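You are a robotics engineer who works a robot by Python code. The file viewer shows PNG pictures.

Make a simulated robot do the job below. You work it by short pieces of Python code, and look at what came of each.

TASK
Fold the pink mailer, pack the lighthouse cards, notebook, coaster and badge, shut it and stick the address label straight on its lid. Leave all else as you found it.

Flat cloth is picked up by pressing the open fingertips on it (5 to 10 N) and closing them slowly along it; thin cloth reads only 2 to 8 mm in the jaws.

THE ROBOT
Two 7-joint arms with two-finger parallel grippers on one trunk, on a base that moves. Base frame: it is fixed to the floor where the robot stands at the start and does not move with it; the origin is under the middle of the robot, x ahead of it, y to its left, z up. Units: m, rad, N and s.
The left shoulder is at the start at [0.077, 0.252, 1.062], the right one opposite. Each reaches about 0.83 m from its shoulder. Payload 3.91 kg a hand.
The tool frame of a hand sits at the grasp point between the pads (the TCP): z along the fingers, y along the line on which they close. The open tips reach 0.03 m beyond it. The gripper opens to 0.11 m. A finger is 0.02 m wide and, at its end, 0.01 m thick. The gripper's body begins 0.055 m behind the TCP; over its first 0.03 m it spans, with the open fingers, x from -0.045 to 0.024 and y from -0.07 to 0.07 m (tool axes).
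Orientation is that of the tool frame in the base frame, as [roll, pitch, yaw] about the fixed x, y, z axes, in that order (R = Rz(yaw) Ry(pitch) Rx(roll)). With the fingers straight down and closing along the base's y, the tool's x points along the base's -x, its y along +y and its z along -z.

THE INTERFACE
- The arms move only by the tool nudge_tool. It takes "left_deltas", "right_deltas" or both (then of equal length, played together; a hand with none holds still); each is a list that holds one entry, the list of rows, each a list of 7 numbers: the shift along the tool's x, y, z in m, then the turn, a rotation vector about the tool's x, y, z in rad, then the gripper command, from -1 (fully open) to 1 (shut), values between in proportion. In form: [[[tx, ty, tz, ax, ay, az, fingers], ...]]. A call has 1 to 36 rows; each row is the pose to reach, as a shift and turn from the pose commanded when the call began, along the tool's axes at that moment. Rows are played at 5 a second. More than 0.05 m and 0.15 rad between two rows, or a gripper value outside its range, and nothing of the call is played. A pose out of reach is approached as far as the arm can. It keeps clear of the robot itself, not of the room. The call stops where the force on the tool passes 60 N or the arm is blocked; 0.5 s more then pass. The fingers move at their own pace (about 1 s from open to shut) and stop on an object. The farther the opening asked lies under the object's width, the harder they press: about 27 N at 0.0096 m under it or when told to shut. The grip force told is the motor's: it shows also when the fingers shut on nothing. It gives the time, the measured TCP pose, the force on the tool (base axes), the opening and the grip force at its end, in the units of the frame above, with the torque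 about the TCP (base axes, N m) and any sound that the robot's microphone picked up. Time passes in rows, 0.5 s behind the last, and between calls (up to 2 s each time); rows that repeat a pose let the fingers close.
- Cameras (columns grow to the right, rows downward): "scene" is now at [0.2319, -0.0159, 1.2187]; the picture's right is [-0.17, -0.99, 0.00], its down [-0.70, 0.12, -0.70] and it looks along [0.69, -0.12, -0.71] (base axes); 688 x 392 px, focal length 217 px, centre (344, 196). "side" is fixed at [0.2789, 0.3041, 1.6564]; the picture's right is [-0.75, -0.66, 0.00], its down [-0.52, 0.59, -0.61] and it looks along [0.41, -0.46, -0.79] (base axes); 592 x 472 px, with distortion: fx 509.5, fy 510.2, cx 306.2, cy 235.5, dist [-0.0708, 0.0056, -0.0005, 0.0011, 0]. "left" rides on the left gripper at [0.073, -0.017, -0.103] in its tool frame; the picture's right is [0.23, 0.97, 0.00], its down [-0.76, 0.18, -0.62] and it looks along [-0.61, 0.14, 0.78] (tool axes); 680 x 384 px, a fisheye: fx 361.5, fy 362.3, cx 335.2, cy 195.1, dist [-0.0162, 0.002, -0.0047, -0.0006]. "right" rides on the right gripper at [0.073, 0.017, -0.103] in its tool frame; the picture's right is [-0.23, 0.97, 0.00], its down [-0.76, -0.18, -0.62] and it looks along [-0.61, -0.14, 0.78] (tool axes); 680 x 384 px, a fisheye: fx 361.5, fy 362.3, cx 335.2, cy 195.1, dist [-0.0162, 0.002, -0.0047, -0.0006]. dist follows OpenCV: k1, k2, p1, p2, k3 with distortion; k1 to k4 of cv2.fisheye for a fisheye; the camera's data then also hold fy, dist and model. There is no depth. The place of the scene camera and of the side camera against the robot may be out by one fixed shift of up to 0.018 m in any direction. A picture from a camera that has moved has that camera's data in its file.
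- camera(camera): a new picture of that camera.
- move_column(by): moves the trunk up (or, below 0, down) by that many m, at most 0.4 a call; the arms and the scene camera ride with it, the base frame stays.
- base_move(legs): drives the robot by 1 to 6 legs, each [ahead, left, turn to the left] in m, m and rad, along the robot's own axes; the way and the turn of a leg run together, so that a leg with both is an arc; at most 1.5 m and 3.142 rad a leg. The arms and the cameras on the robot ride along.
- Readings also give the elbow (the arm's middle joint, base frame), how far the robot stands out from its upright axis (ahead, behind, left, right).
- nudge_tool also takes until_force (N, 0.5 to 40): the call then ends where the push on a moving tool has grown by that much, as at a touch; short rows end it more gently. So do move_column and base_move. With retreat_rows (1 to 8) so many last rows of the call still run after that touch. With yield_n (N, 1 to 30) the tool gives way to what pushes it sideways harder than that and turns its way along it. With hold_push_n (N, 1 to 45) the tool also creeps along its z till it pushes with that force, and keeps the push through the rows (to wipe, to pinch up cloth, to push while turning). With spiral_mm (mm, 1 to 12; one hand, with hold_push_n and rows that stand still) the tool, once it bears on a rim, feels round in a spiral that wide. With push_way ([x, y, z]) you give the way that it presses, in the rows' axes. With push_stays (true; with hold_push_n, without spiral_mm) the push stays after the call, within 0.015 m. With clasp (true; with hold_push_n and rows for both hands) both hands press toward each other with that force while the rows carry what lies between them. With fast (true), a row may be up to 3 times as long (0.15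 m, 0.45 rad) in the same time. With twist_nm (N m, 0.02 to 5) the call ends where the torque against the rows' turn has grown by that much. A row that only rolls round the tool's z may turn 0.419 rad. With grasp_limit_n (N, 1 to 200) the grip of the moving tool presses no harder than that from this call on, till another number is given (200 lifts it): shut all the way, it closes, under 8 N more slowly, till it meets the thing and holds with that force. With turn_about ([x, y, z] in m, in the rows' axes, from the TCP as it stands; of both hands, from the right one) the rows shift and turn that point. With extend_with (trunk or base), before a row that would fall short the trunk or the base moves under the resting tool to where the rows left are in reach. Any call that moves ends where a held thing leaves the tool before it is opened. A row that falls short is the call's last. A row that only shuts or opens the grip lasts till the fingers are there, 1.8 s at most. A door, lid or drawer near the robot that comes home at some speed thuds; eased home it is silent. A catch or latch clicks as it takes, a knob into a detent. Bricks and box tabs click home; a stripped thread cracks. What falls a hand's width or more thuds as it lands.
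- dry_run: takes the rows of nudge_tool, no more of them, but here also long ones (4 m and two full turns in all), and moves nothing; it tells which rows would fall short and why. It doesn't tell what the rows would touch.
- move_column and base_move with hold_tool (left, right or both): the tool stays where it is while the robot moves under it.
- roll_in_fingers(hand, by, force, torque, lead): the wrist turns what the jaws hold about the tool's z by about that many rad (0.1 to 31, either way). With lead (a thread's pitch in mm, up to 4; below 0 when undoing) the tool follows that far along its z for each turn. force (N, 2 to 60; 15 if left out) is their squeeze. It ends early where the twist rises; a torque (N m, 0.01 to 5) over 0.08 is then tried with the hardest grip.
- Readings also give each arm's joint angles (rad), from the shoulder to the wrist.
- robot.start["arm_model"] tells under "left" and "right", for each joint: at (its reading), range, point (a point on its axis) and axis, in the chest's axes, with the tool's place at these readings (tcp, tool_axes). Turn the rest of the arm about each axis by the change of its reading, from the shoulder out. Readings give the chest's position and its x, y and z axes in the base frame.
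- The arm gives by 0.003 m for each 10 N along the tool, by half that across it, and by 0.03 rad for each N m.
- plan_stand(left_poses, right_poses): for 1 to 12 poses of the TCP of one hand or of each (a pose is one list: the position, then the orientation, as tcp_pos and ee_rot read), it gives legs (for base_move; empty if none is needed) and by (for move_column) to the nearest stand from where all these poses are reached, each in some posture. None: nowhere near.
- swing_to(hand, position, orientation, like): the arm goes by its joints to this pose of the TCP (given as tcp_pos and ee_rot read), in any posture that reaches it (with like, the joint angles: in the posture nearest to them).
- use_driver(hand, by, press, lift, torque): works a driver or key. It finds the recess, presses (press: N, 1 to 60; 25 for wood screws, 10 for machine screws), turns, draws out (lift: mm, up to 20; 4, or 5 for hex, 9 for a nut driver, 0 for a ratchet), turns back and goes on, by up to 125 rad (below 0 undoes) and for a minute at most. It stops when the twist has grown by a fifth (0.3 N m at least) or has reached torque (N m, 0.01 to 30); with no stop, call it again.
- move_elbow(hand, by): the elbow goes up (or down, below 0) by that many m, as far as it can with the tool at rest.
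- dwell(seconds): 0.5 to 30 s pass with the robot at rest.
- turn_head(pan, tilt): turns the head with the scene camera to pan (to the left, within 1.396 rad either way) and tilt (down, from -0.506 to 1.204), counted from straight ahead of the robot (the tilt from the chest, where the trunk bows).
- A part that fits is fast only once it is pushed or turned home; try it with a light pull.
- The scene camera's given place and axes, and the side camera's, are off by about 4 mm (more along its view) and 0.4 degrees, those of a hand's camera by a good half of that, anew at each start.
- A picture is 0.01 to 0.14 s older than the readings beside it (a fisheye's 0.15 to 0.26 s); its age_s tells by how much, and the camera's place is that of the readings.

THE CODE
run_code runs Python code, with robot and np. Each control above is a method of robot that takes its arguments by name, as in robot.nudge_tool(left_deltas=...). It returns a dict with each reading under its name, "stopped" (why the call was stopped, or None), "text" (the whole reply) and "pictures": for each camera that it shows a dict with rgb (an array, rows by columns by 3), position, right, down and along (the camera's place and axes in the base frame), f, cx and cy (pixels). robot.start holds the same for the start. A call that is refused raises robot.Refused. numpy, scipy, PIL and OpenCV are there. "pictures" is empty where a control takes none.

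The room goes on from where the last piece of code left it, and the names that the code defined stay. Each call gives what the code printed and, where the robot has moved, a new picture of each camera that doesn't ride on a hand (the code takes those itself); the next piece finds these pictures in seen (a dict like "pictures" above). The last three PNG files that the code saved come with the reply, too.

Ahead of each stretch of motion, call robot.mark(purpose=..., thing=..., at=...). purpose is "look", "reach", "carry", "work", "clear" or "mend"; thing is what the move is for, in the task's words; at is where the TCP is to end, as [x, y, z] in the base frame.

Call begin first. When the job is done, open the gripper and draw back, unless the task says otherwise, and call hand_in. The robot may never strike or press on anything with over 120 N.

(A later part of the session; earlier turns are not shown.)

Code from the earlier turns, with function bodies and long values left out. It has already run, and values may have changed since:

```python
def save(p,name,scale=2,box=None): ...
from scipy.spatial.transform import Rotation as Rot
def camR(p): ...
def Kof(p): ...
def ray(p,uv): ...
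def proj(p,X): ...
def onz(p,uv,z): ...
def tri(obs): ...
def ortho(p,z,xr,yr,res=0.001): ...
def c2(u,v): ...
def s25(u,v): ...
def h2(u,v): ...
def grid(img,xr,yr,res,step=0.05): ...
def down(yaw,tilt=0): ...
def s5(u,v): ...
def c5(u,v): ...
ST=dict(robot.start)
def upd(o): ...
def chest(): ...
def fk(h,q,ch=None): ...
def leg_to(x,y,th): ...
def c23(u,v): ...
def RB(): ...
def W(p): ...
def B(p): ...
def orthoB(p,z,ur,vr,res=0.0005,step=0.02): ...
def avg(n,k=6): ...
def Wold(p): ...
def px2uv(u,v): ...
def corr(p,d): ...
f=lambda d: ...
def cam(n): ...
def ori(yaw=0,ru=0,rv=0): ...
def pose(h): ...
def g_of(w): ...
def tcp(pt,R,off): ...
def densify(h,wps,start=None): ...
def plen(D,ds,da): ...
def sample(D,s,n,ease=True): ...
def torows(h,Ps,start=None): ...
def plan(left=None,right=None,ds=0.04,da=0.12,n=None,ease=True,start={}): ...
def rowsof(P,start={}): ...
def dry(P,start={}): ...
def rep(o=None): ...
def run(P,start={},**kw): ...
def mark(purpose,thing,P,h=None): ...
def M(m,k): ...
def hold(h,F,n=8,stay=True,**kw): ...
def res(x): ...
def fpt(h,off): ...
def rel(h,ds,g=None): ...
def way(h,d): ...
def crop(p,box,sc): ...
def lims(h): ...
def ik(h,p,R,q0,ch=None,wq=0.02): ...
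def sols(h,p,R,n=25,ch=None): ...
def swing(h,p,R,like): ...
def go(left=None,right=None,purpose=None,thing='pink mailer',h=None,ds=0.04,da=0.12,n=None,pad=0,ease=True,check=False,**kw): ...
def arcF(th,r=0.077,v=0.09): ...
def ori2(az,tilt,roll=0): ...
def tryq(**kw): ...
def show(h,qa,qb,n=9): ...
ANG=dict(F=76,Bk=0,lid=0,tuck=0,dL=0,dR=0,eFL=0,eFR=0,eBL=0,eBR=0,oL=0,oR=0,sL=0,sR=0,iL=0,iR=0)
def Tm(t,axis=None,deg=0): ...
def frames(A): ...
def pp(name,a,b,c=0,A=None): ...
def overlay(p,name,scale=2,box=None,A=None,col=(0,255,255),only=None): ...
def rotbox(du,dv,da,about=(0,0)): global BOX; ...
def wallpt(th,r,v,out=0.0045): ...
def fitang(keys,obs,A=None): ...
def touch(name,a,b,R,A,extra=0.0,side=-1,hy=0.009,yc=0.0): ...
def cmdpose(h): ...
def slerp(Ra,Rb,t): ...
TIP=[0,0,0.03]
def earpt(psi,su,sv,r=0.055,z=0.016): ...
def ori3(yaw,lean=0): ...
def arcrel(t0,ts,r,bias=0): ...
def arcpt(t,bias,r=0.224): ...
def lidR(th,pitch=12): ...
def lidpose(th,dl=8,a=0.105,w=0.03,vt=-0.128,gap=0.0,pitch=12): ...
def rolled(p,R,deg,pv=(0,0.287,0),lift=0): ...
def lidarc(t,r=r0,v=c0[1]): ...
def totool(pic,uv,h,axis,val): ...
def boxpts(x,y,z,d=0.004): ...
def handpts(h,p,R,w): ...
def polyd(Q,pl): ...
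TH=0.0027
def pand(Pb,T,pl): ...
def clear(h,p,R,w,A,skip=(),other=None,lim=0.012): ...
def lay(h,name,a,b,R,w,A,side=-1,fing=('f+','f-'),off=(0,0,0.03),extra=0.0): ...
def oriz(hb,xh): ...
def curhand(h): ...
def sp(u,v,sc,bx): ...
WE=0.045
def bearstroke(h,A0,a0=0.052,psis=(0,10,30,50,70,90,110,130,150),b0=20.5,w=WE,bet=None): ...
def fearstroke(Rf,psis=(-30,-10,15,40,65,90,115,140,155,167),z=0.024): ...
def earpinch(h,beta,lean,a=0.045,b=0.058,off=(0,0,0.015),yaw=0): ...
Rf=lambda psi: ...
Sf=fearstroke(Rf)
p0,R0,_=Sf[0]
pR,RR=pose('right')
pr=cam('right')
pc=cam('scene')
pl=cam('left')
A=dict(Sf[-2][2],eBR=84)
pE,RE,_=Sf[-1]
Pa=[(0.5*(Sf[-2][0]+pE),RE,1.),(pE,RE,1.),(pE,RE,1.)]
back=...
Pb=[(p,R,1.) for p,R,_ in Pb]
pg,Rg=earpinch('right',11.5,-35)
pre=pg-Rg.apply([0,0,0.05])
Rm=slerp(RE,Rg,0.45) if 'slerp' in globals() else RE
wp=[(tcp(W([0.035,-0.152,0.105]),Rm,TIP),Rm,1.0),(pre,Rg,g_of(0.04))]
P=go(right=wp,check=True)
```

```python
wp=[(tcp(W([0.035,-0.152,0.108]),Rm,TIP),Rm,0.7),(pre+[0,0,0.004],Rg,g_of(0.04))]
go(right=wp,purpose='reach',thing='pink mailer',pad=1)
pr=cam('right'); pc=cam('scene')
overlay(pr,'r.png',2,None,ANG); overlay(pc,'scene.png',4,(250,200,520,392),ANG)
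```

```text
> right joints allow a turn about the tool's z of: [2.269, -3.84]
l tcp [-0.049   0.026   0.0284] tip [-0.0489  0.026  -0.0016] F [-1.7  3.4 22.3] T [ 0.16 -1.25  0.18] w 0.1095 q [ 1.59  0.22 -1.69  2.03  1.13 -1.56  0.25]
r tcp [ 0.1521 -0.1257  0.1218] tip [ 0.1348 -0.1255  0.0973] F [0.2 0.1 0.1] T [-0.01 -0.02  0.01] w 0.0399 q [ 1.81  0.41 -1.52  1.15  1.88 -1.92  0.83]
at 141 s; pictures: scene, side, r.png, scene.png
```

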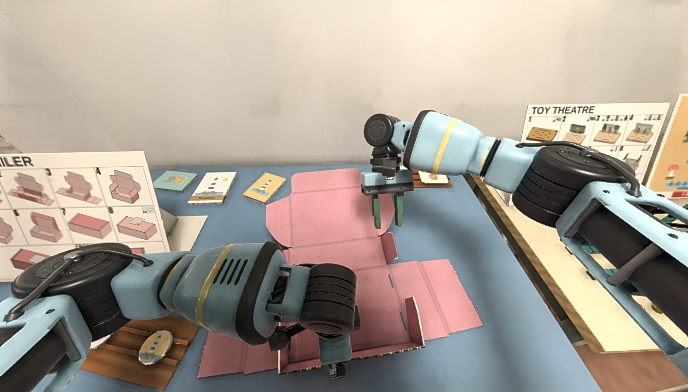

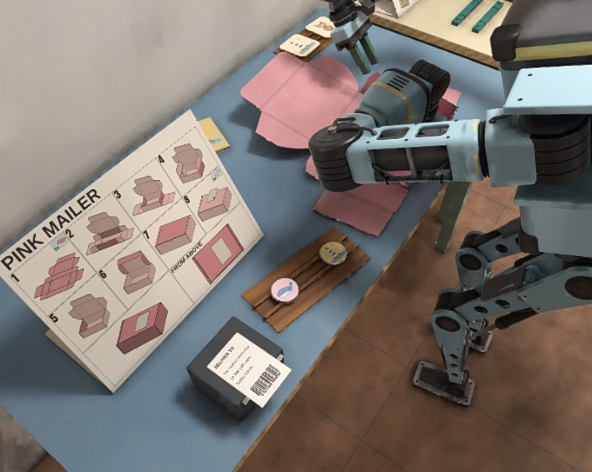

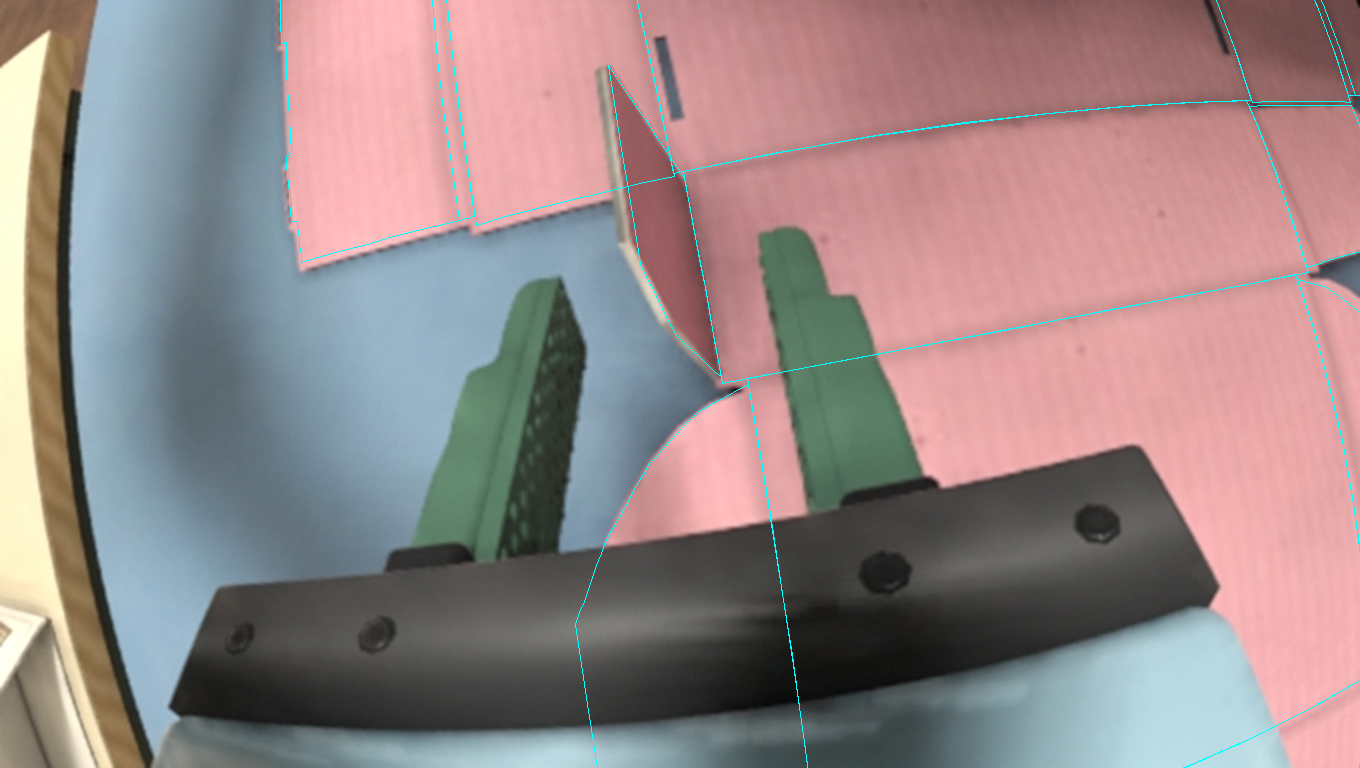

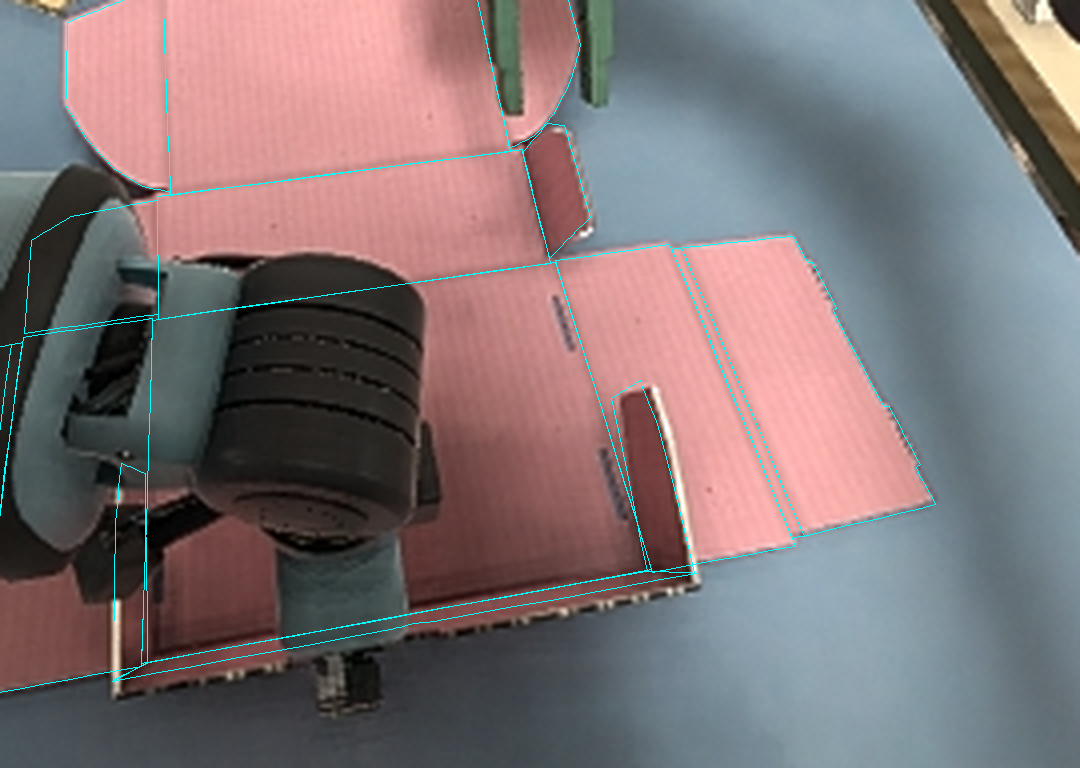

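```python
ANG.update(F=77,eFR=83,eBR=84,Bk=11.5,lid=6)
def ineart(beta,psi,gam,a=0.002,b=0.023):
    T=frames(dict(ANG,Bk=beta,eBR=psi))['eBR']; g=np.radians(gam)
    z=-np.array([np.cos(g),-np.sin(g),0]); y=np.array([0,0,1.]); x=np.cross(y,z)
    R=RB()*Rot.from_matrix(T[:3,:3]@np.c_[x,y,z])
    return tcp(W((T@[a,-b,-TH/2,1])[:3]),R,TIP),R
for gam in (30,34,38):
    wp=[ineart(b,np.interp(b,[11.5,40,83],[86,88,102]),gam) for b in np.linspace(11.5,83,9)]
    pre=(wp[0][0]-wp[0][1].apply([0,0,0.045]),wp[0][1])
    print(gam,tryq(right=[pre]+wp))
    print('  pre',B(pre[0]+pre[1].apply(TIP)),clear('right',*pre,0.03,ANG,lim=0.015))
    for i in (0,4,7,8):
        p,R=wp[i]; b=np.linspace(11.5,83,9)[i]
        print('  ',round(b),B(p+R.apply(TIP)),clear('right',p,R,0.003,dict(ANG,Bk=b,eBR=np.interp(b,[11.5,40,83],[86,88,102]),lid=9),skip=(('f','eBR'),),other=curhand('left'),lim=0.02))
```

```text
30 14 rows: every row is in reach
  pre [ 0.1146 -0.1273  0.0526] {'f+/eBR': 15, 'f-/eBR': 11}
   12 [ 0.0809 -0.1258  0.0228] {'f+/table': 18, 'f+/base': 18, 'f+/Bk': 15, 'f+/oR': 18, 'f-/table': 18, 'f-/base': 17, 'f-/Bk': 16, 'f-/oR': 17, 'body/eBR': 6}
   47 [ 0.068  -0.124   0.0171] {'f+/table': 18, 'f+/base': 17, 'f+/Bk': 15, 'f+/oR': 17, 'f-/table': 18, 'f-/base': 17, 'f-/Bk': 16, 'f-/oR': 17, 'body/eBR': 6}
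   74 [ 0.062  -0.1205  0.0082] {'f+/table': 8, 'f+/base': 7, 'f+/Bk': 14, 'f+/oR': 12, 'f-/table': 9, 'f-/base': 8, 'f-/Bk': 16, 'f-/oR': 8, 'body/lid': 15, 'body/eBR': 6, 'other': 32}
   83 [ 0.0611 -0.1193  0.0048] {'f+/table': 4, 'f+/base': 2, 'f+/Bk': 13, 'f+/oR': 10, 'f-/table': 4, 'f-/base': 3, 'f-/Bk': 16, 'f-/oR': 3, 'body/lid': 12, 'body/eFR': 19, 'body/eBR': 6, 'other': 23}
34 14 rows: every row is in reach
  pre [ 0.1125 -0.1275  0.0548] {'f-/eBR': 11}
   12 [ 0.0809 -0.1258  0.0228] {'f+/table': 19, 'f+/base': 18, 'f+/Bk': 16, 'f+/oR': 18, 'f-/table': 18, 'f-/base': 18, 'f-/Bk': 16, 'f-/oR': 17, 'body/eBR': 5}
   47 [ 0.068  -0.124   0.0171] {'f+/table': 19, 'f+/base': 17, 'f+/Bk': 16, 'f+/oR': 18, 'f-/table': 19, 'f-/base': 18, 'f-/Bk': 16, 'f-/oR': 18, 'body/eBR': 5}
   74 [ 0.062  -0.1205  0.0082] {'f+/table': 8, 'f+/base': 6, 'f+/Bk': 14, 'f+/oR': 11, 'f-/table': 8, 'f-/base': 7, 'f-/Bk': 16, 'f-/oR': 7, 'body/eBR': 5, 'other': 31}
   83 [ 0.0611 -0.1193  0.0048] {'f+/table': 3, 'f+/base': 2, 'f+/Bk': 13, 'f+/oR': 10, 'f-/table': 3, 'f-/base': 2, 'f-/Bk': 16, 'f-/oR': 2, 'body/lid': 19, 'body/eFR': 13, 'body/eBR': 5, 'cam/F': 16, 'other': 20}
38 14 rows: every row is in reach
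  pre [ 0.1101 -0.1277  0.0569] {'f-/eBR': 11}
   12 [ 0.0809 -0.1258  0.0228] {'f+/table': 19, 'f+/base': 19, 'f+/Bk': 16, 'f+/oR': 19, 'f-/table': 19, 'f-/base': 19, 'f-/Bk': 17, 'f-/oR': 18, 'body/eBR': 4}
   47 [ 0.068  -0.124   0.0171] {'f+/table': 19, 'f+/base': 18, 'f+/Bk': 16, 'f+/oR': 19, 'f-/table': 19, 'f-/base': 18, 'f-/Bk': 17, 'f-/oR': 18, 'body/eBR': 4}
   74 [ 0.062  -0.1205  0.0082] {'f+/table': 7, 'f+/base': 6, 'f+/Bk': 15, 'f+/oR': 11, 'f-/table': 7, 'f-/base': 6, 'f-/Bk': 17, 'f-/oR': 7, 'body/eBR': 4, 'other': 27}
   83 [ 0.0611 -0.1193  0.0048] {'f+/table': 2, 'f+/base': 1, 'f+/Bk': 14, 'f+/oR': 10, 'f-/table': 3, 'f-/base': 1, 'f-/Bk': 17, 'f-/oR': 2, 'body/eFR': 6, 'body/eBR': 4, 'cam/F': 7, 'other': 19}
at 141 s; pictures: scene, side
```

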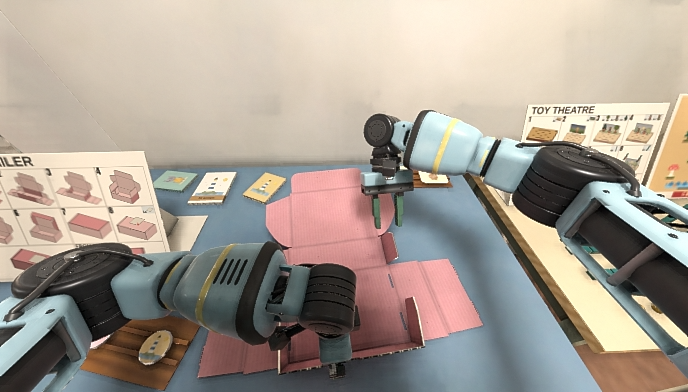

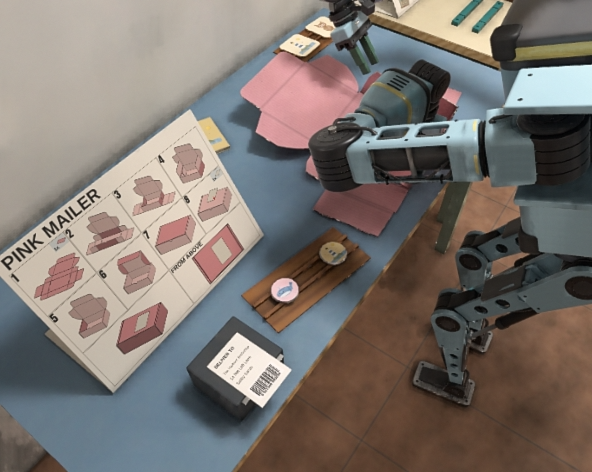

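```python
GE=dict(gam=32,a=0.001,b=0.025)
pg,Rg=ineart(11.5,85,**GE)
wp=[(pg-Rg.apply([0,0,0.04]),Rg,g_of(0.034)),(pg,Rg,g_of(0.016))]
P=plan(right=wp,ds=0.022,da=0.08); P['right']+=[(pg,Rg,1.)]*2
mark('reach','pink mailer',P); run(P)
print(ST['right_gripper_force'])
pr=cam('right'); pc=cam('scene')
overlay(pr,'r.png',2,None,ANG); overlay(pc,'scene.png',5,(300,160,500,330),ANG)
```

```text
> right joints allow a turn about the tool's z of: [2.618, -3.665]
l tcp [-0.0489  0.026   0.0284] tip [-0.0488  0.0259 -0.0016] F [-2.4  3.6 22. ] T [ 0.15 -1.2   0.16] w 0.1094 q [ 1.6   0.22 -1.69  2.04  1.13 -1.57  0.26]
r tcp [ 0.1015 -0.1284  0.046 ] tip [ 0.0799 -0.1272  0.0252] F [ 0.5  0.4 -0.1] T [-0.12 -0.05  0.29] w 0.0024 q [ 1.72  0.42 -1.69  1.16  2.02 -1.82  0.72]
27.2
at 143 s; pictures: scene, side, r.png, scene.png
```

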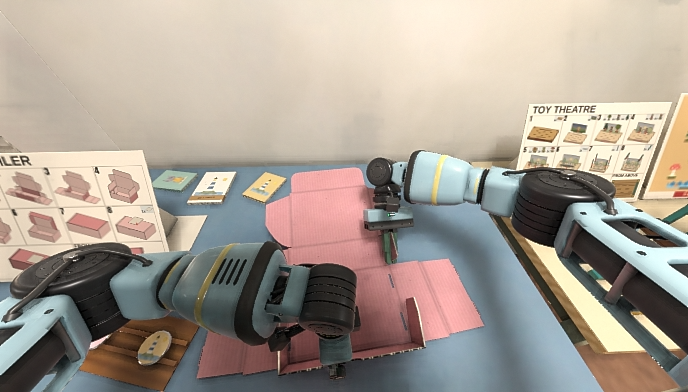

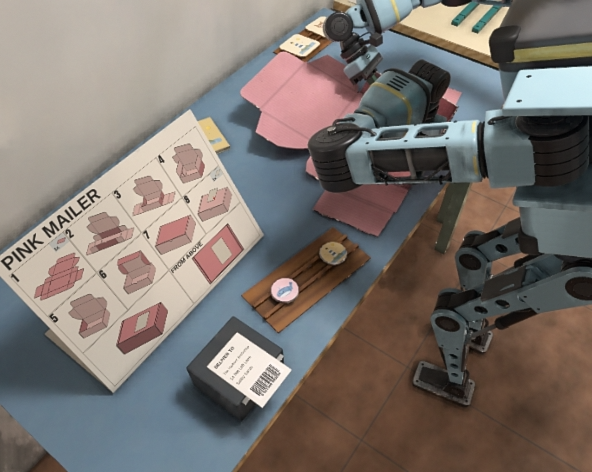

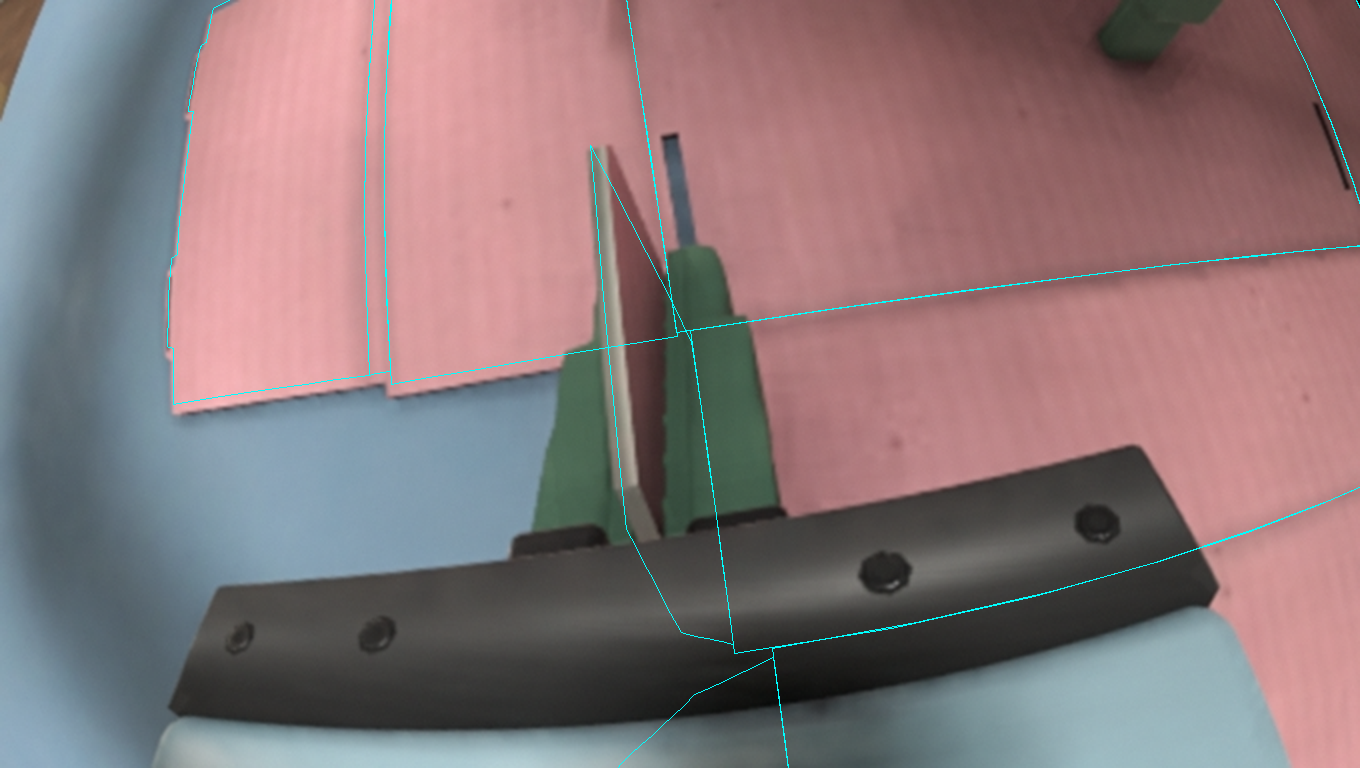

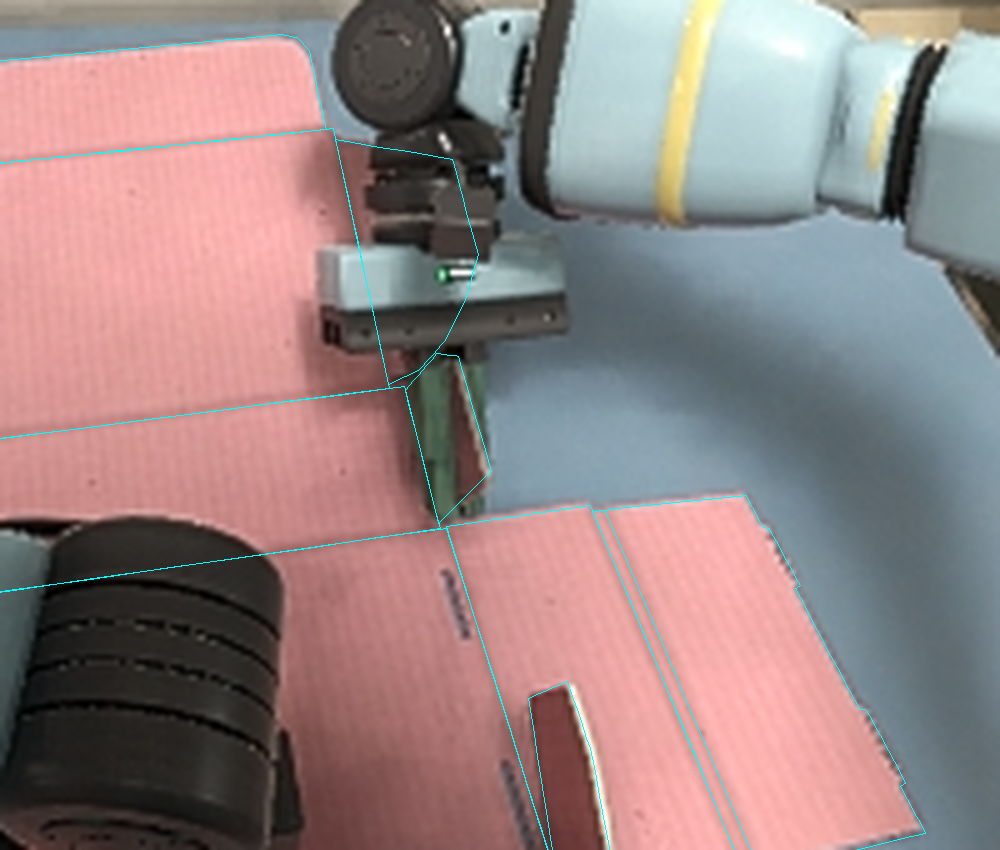

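```python
bs=np.linspace(11.5,80,15)[1:]
P={'right':[(*ineart(b,np.interp(b,[11.5,40,80],[85,88,100]),**GE),1.) for b in bs]}; P['right']+=P['right'][-1:]
mark('work','pink mailer',P); run(P,{'right':(pg,Rg)})
ANG.update(Bk=80,eBR=100,lid=8)
pr=cam('right'); pc=cam('scene'); ps=cam('side')
overlay(pr,'r.png',2,None,ANG); overlay(pc,'scene.png',4,(220,130,520,392),ANG); overlay(ps,'side.png',4,(280,0,520,250),ANG)
```

```text
> right joints allow a turn about the tool's z of: [2.618, -5.411]
l tcp [-0.0471  0.0271  0.0291] tip [-0.0469  0.027  -0.0009] F [-2.2  3.6 23.2] T [ 0.16 -1.22  0.1 ] w 0.1094 q [ 1.59  0.22 -1.69  2.04  1.13 -1.57  0.25]
r tcp [ 0.0473 -0.1182  0.0327] tip [ 0.0581 -0.1209  0.0048] F [ 0.5 -2.8 -7.4] T [ 0.32  0.5  -0.11] w 0.0024 q [ 1.78  0.66 -1.9   2.23  0.79 -1.46  1.91]
at 147 s; pictures: scene, side, r.png, scene.png, side.png
```

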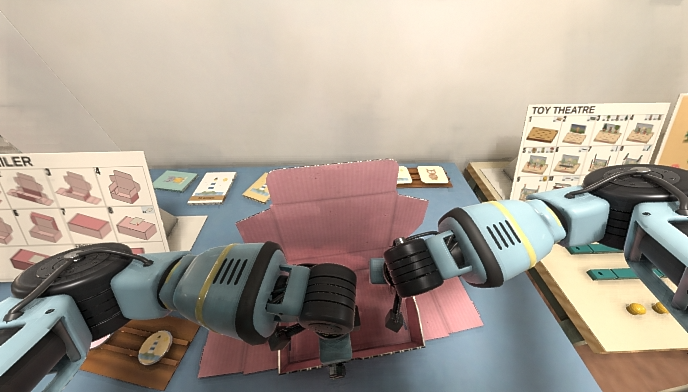

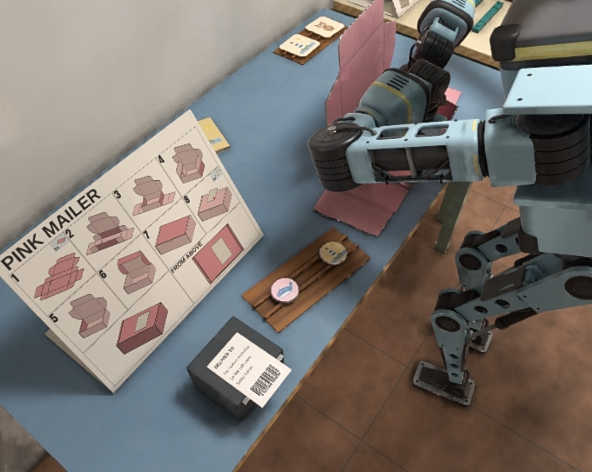

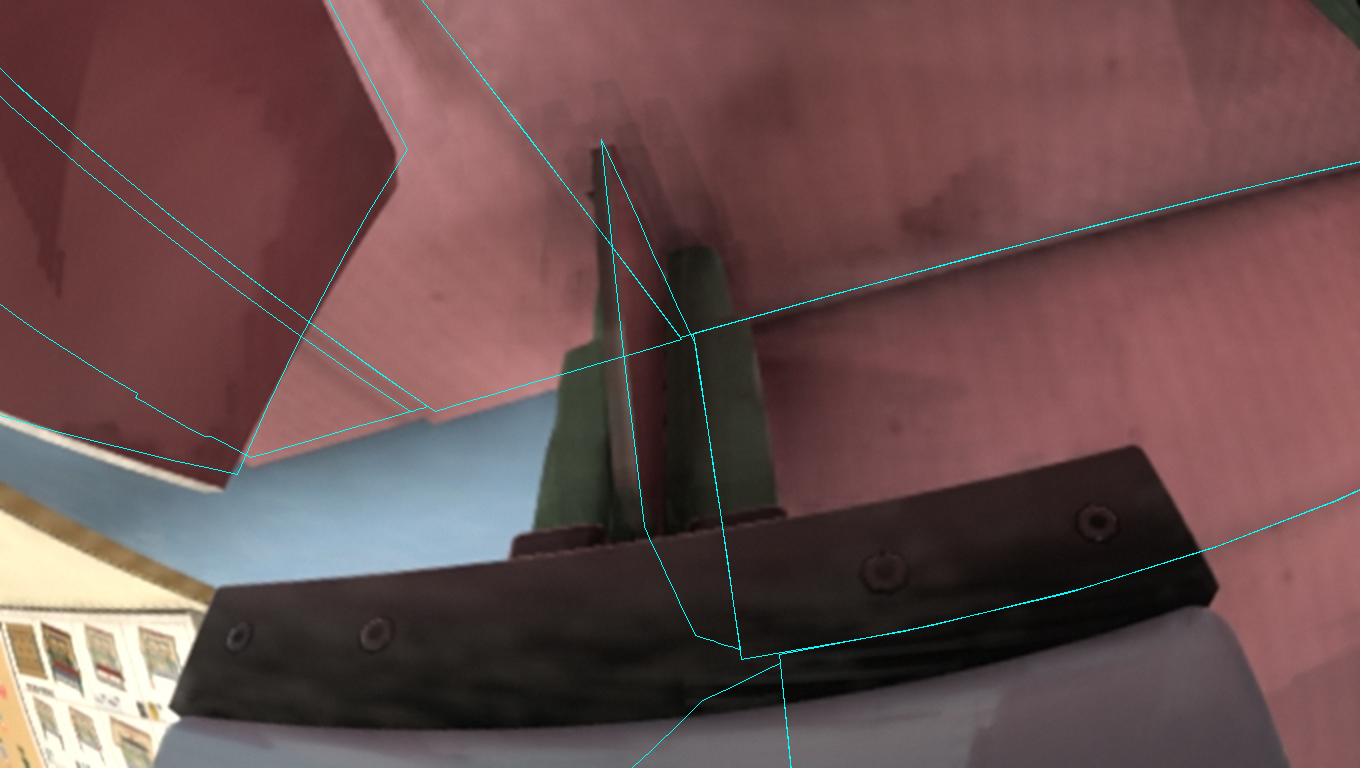

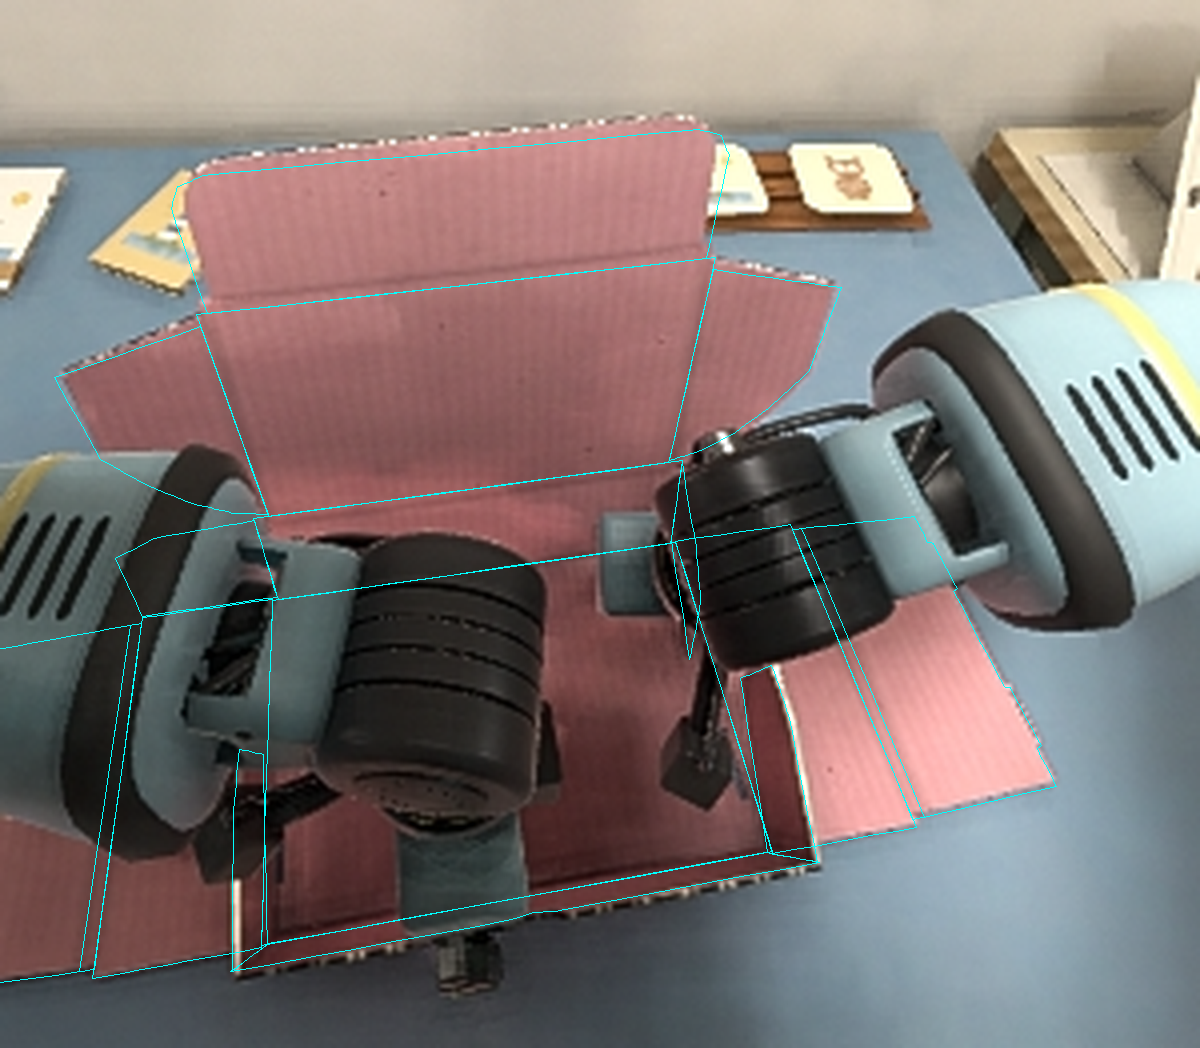

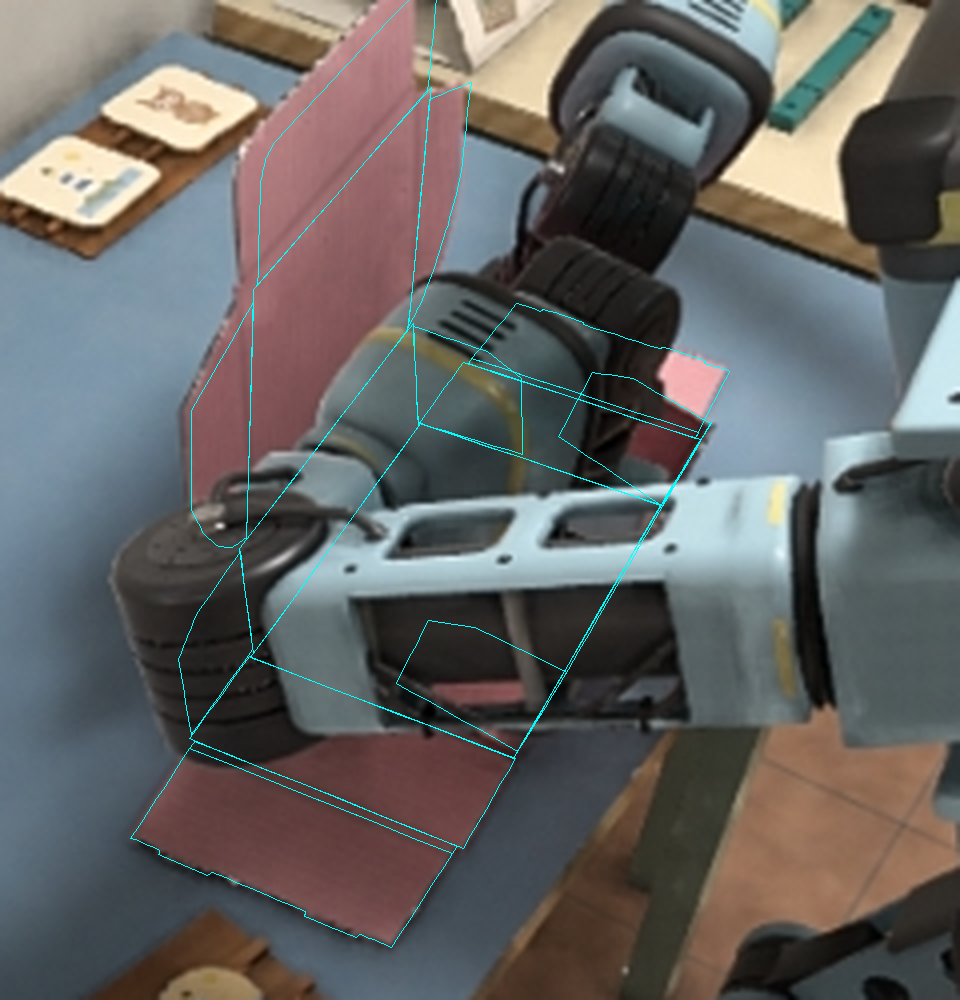

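```python
s0=ineart(80,100,**GE)
P={'right':[(*ineart(b,100,**GE),1.) for b in (81,82,83,83,83,83)]}
P['right']=[(p-[0,0,d],R,g) for (p,R,g),d in zip(P['right'],(0.003,0.006,0.009,0.010,0.010,0.010))]
mark('work','pink mailer',P); run(P,{'right':s0},hold_push_n=26,push_way=way('right',[0,0,-1]),push_stays=True)
ANG.update(Bk=82,lid=6)
pr=cam('right'); pc=cam('scene'); ps=cam('side')
overlay(pr,'r.png',2,None,ANG); overlay(ps,'side.png',4,(280,0,520,250),ANG)
```

```text
> right joints allow a turn about the tool's z of: [2.618, -5.411]
l tcp [-0.0472  0.0272  0.0286] tip [-0.047   0.0271 -0.0014] F [ 1.3  1.9 22.6] T [ 0.12 -1.27  0.08] w 0.11 q [ 1.59  0.22 -1.69  2.03  1.13 -1.56  0.25]
r tcp [ 0.0478 -0.1171  0.03  ] tip [ 0.0598 -0.1198  0.0026] F [ 1.5 -8.3 25.2] T [0.29 0.95 0.01] w 0.0024 q [ 1.76  0.66 -1.91  2.24  0.72 -1.48  1.94]
at 148 s; pictures: scene, side, r.png, side.png
```

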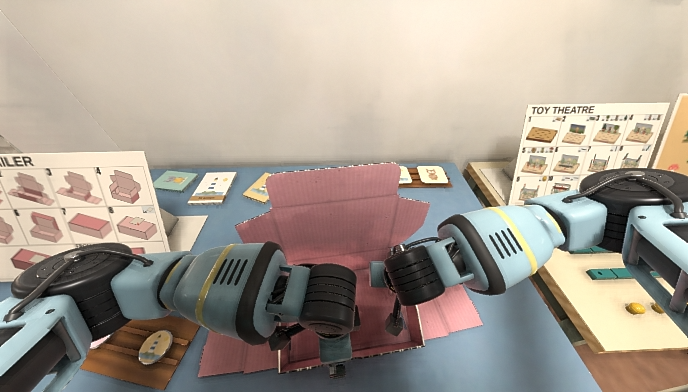

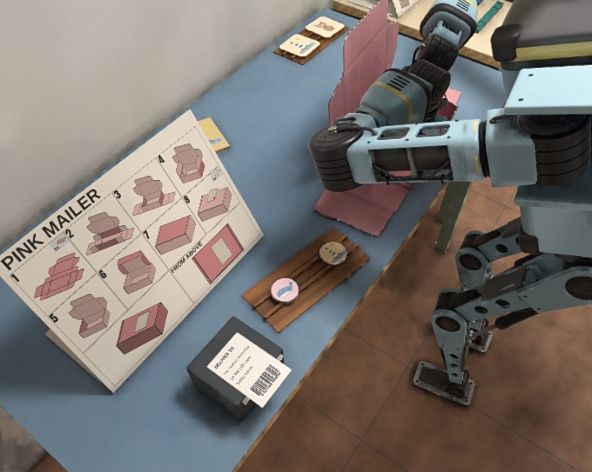

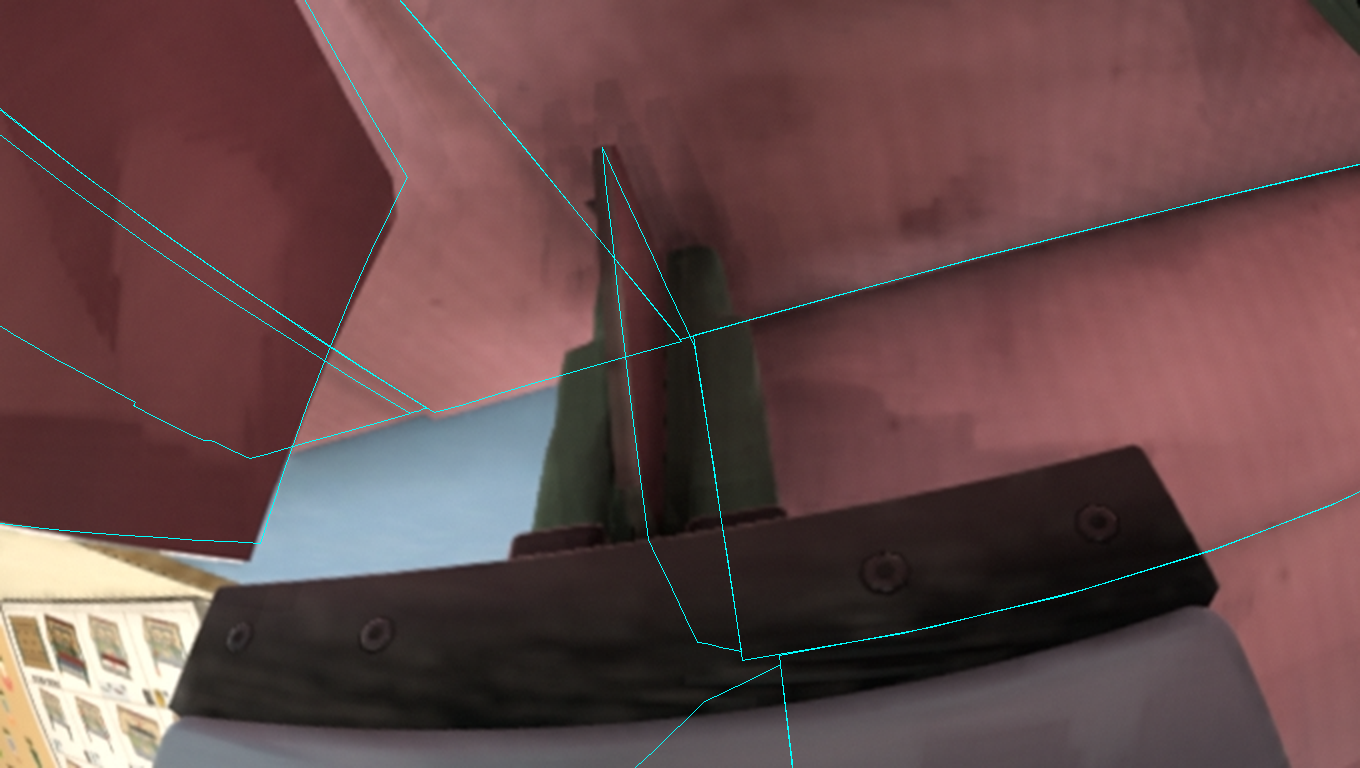

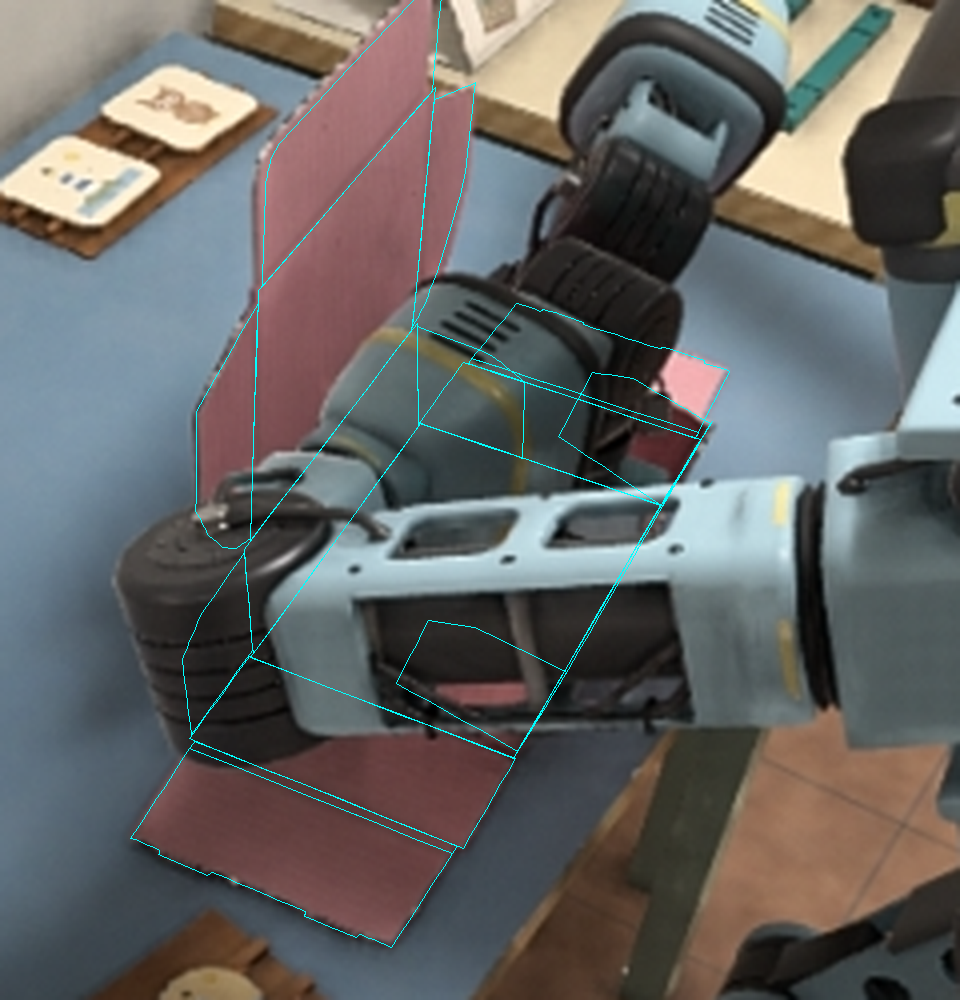

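```python
def blstroke(psis=(0,15,35,55,75,95,115,135,150,158,166),a0=0.036):
    out=[]
    for psi in psis:
        R=ori(0,-np.interp(psi,[0,60,120,166],[52,42,22,12]),-np.interp(psi,[0,40,90,166],[6,14,16,20]))
        A=dict(ANG,eBL=psi); r=np.interp(psi,[0,30,90],[0.06,0.058,0.055])
        out.append((lay('left','eBL',a0,r,R,0,A),R,A))
    return out
SL=blstroke(); p0,R0,_=SL[0]; pL,RL=pose('left')
for p,R,A in SL: print(A['eBL'],B(p+R.apply(TIP)),clear('left',p,R,0,A,skip=(('f','eBL'),),other=curhand('right'),lim=0.018))
Rm=slerp(RL,R0,0.3); Rm2=slerp(RL,R0,0.8)
wpL=[(tcp(W([-0.047,0.035,0.088]),RL,TIP),RL,-1.),(tcp(W([-0.03,0.12,0.115]),Rm,TIP),Rm,-0.3),(tcp(W([0.045,0.235,0.085]),Rm2,TIP),Rm2,1.),(p0+RB().apply([0.008,0.045,0.025]),R0,1.),(p0+RB().apply([0.008,0,0]),R0,1.)]
print(tryq(left=wpL+[(p,R) for p,R,A in SL]))
P=plan(left=wpL,start={'left':cmdpose('left')})
for p,R,g in P['left']: print(B(p+R.apply(TIP)),round(g,2),clear('left',p,R,(1-g)*0.055,ANG,lim=0.018,other=curhand('right')))
```

```text
0 [0.1071 0.1828 0.033 ] {}
15 [0.0885 0.1839 0.0357] {}
35 [0.069  0.1795 0.0384] {}
55 [0.0513 0.168  0.0409] {}
75 [0.0386 0.1502 0.0427] {}
95 [0.0332 0.1299 0.0434] {}
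115 [0.0332 0.1123 0.0434] {}
135 [0.0397 0.0943 0.0425] {}
150 [0.0491 0.0823 0.0412] {}
158 [0.0557 0.0769 0.0403] {}
166 [0.0631 0.0725 0.0392] {'f+/Bk': 17, 'f-/Bk': 18, 'body/lid': 18, 'body/dL': 15}
25 rows: every row is in reach
[-0.0475  0.0286  0.0166] -1.0 {'f-/F': 0, 'other': 32}
[-0.0473  0.0314  0.0476] -1.0 {'f-/F': 0, 'other': 36}
[-0.047   0.0344  0.0815] -1.0 {'f-/F': 8, 'other': 39}
[-0.0443  0.0499  0.0925] -0.88 {}
[-0.0406  0.0692  0.0985] -0.72 {}
[-0.0366  0.0894  0.1049] -0.55 {}
[-0.0321  0.1102  0.1118] -0.38 {}
[-0.0242  0.1294  0.1123] -0.19 {}
[-0.0132  0.1471  0.1074] 0.01 {}
[-0.0018  0.1648  0.1027] 0.21 {}
[0.0097 0.1825 0.098 ] 0.41 {}
[0.0214 0.2001 0.0936] 0.61 {}
[0.033  0.2173 0.0893] 0.8 {}
[0.0443 0.234  0.0852] 0.99 {}
[0.0671 0.2326 0.0765] 1.0 {}
[0.0894 0.2302 0.0679] 1.0 {}
[0.1102 0.2282 0.0599] 1.0 {}
[0.1151 0.2075 0.0468] 1.0 {'f+/eBL': 14, 'f-/eBL': 10}
[0.1151 0.1828 0.033 ] 1.0 {'f+/eBL': 11, 'f-/eBL': 8}
at 148 s; pictures: scene, side
```

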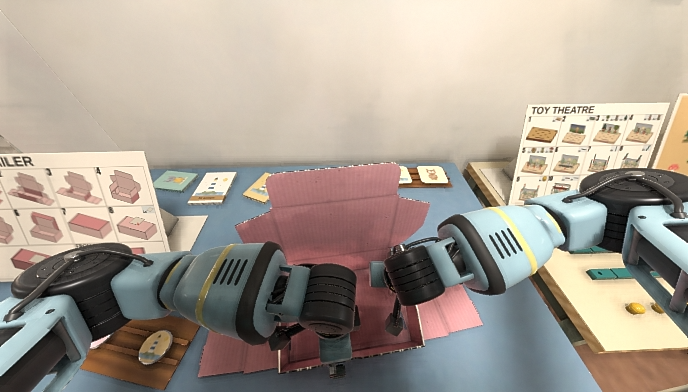

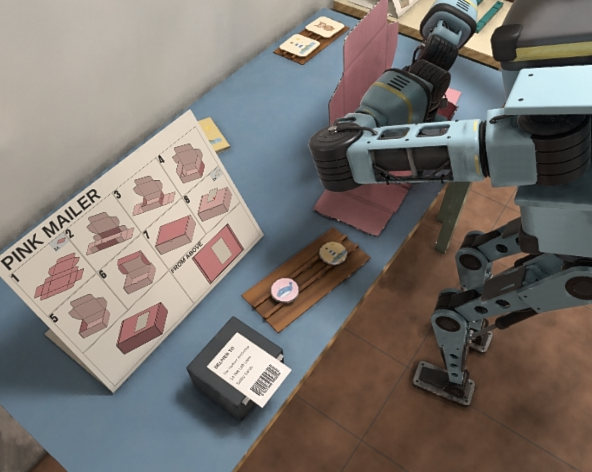

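```python
wpL[0]=(tcp(W([-0.050,0.035,0.088]),RL,TIP),RL,-1.)
go(left=wpL,purpose='reach',thing='pink mailer',pad=1)
pl=cam('left'); pc=cam('scene'); ps=cam('side')
overlay(pl,'l.png',2,None,ANG); overlay(pc,'scene.png',4,(180,130,520,392),ANG); overlay(ps,'side.png',4,(280,0,520,250),ANG)
```

```text
> left joints allow a turn about the tool's z of: [3.316, -2.793]
l tcp [0.1164 0.2068 0.0467] tip [0.1174 0.1832 0.0282] F [0.5 0.3 0.9] T [ 0.01 -0.05  0.  ] w 0.0 q [ 1.23  0.92 -1.15  1.71  1.93 -0.91  0.33]
r tcp [ 0.0478 -0.1167  0.03  ] tip [ 0.06   -0.1193  0.0027] F [-0.6 -8.6 25.4] T [ 0.25  0.91 -0.1 ] w 0.0024 q [ 1.76  0.66 -1.91  2.25  0.71 -1.49  1.94]
at 153 s; pictures: scene, side, l.png, scene.png, side.png
```

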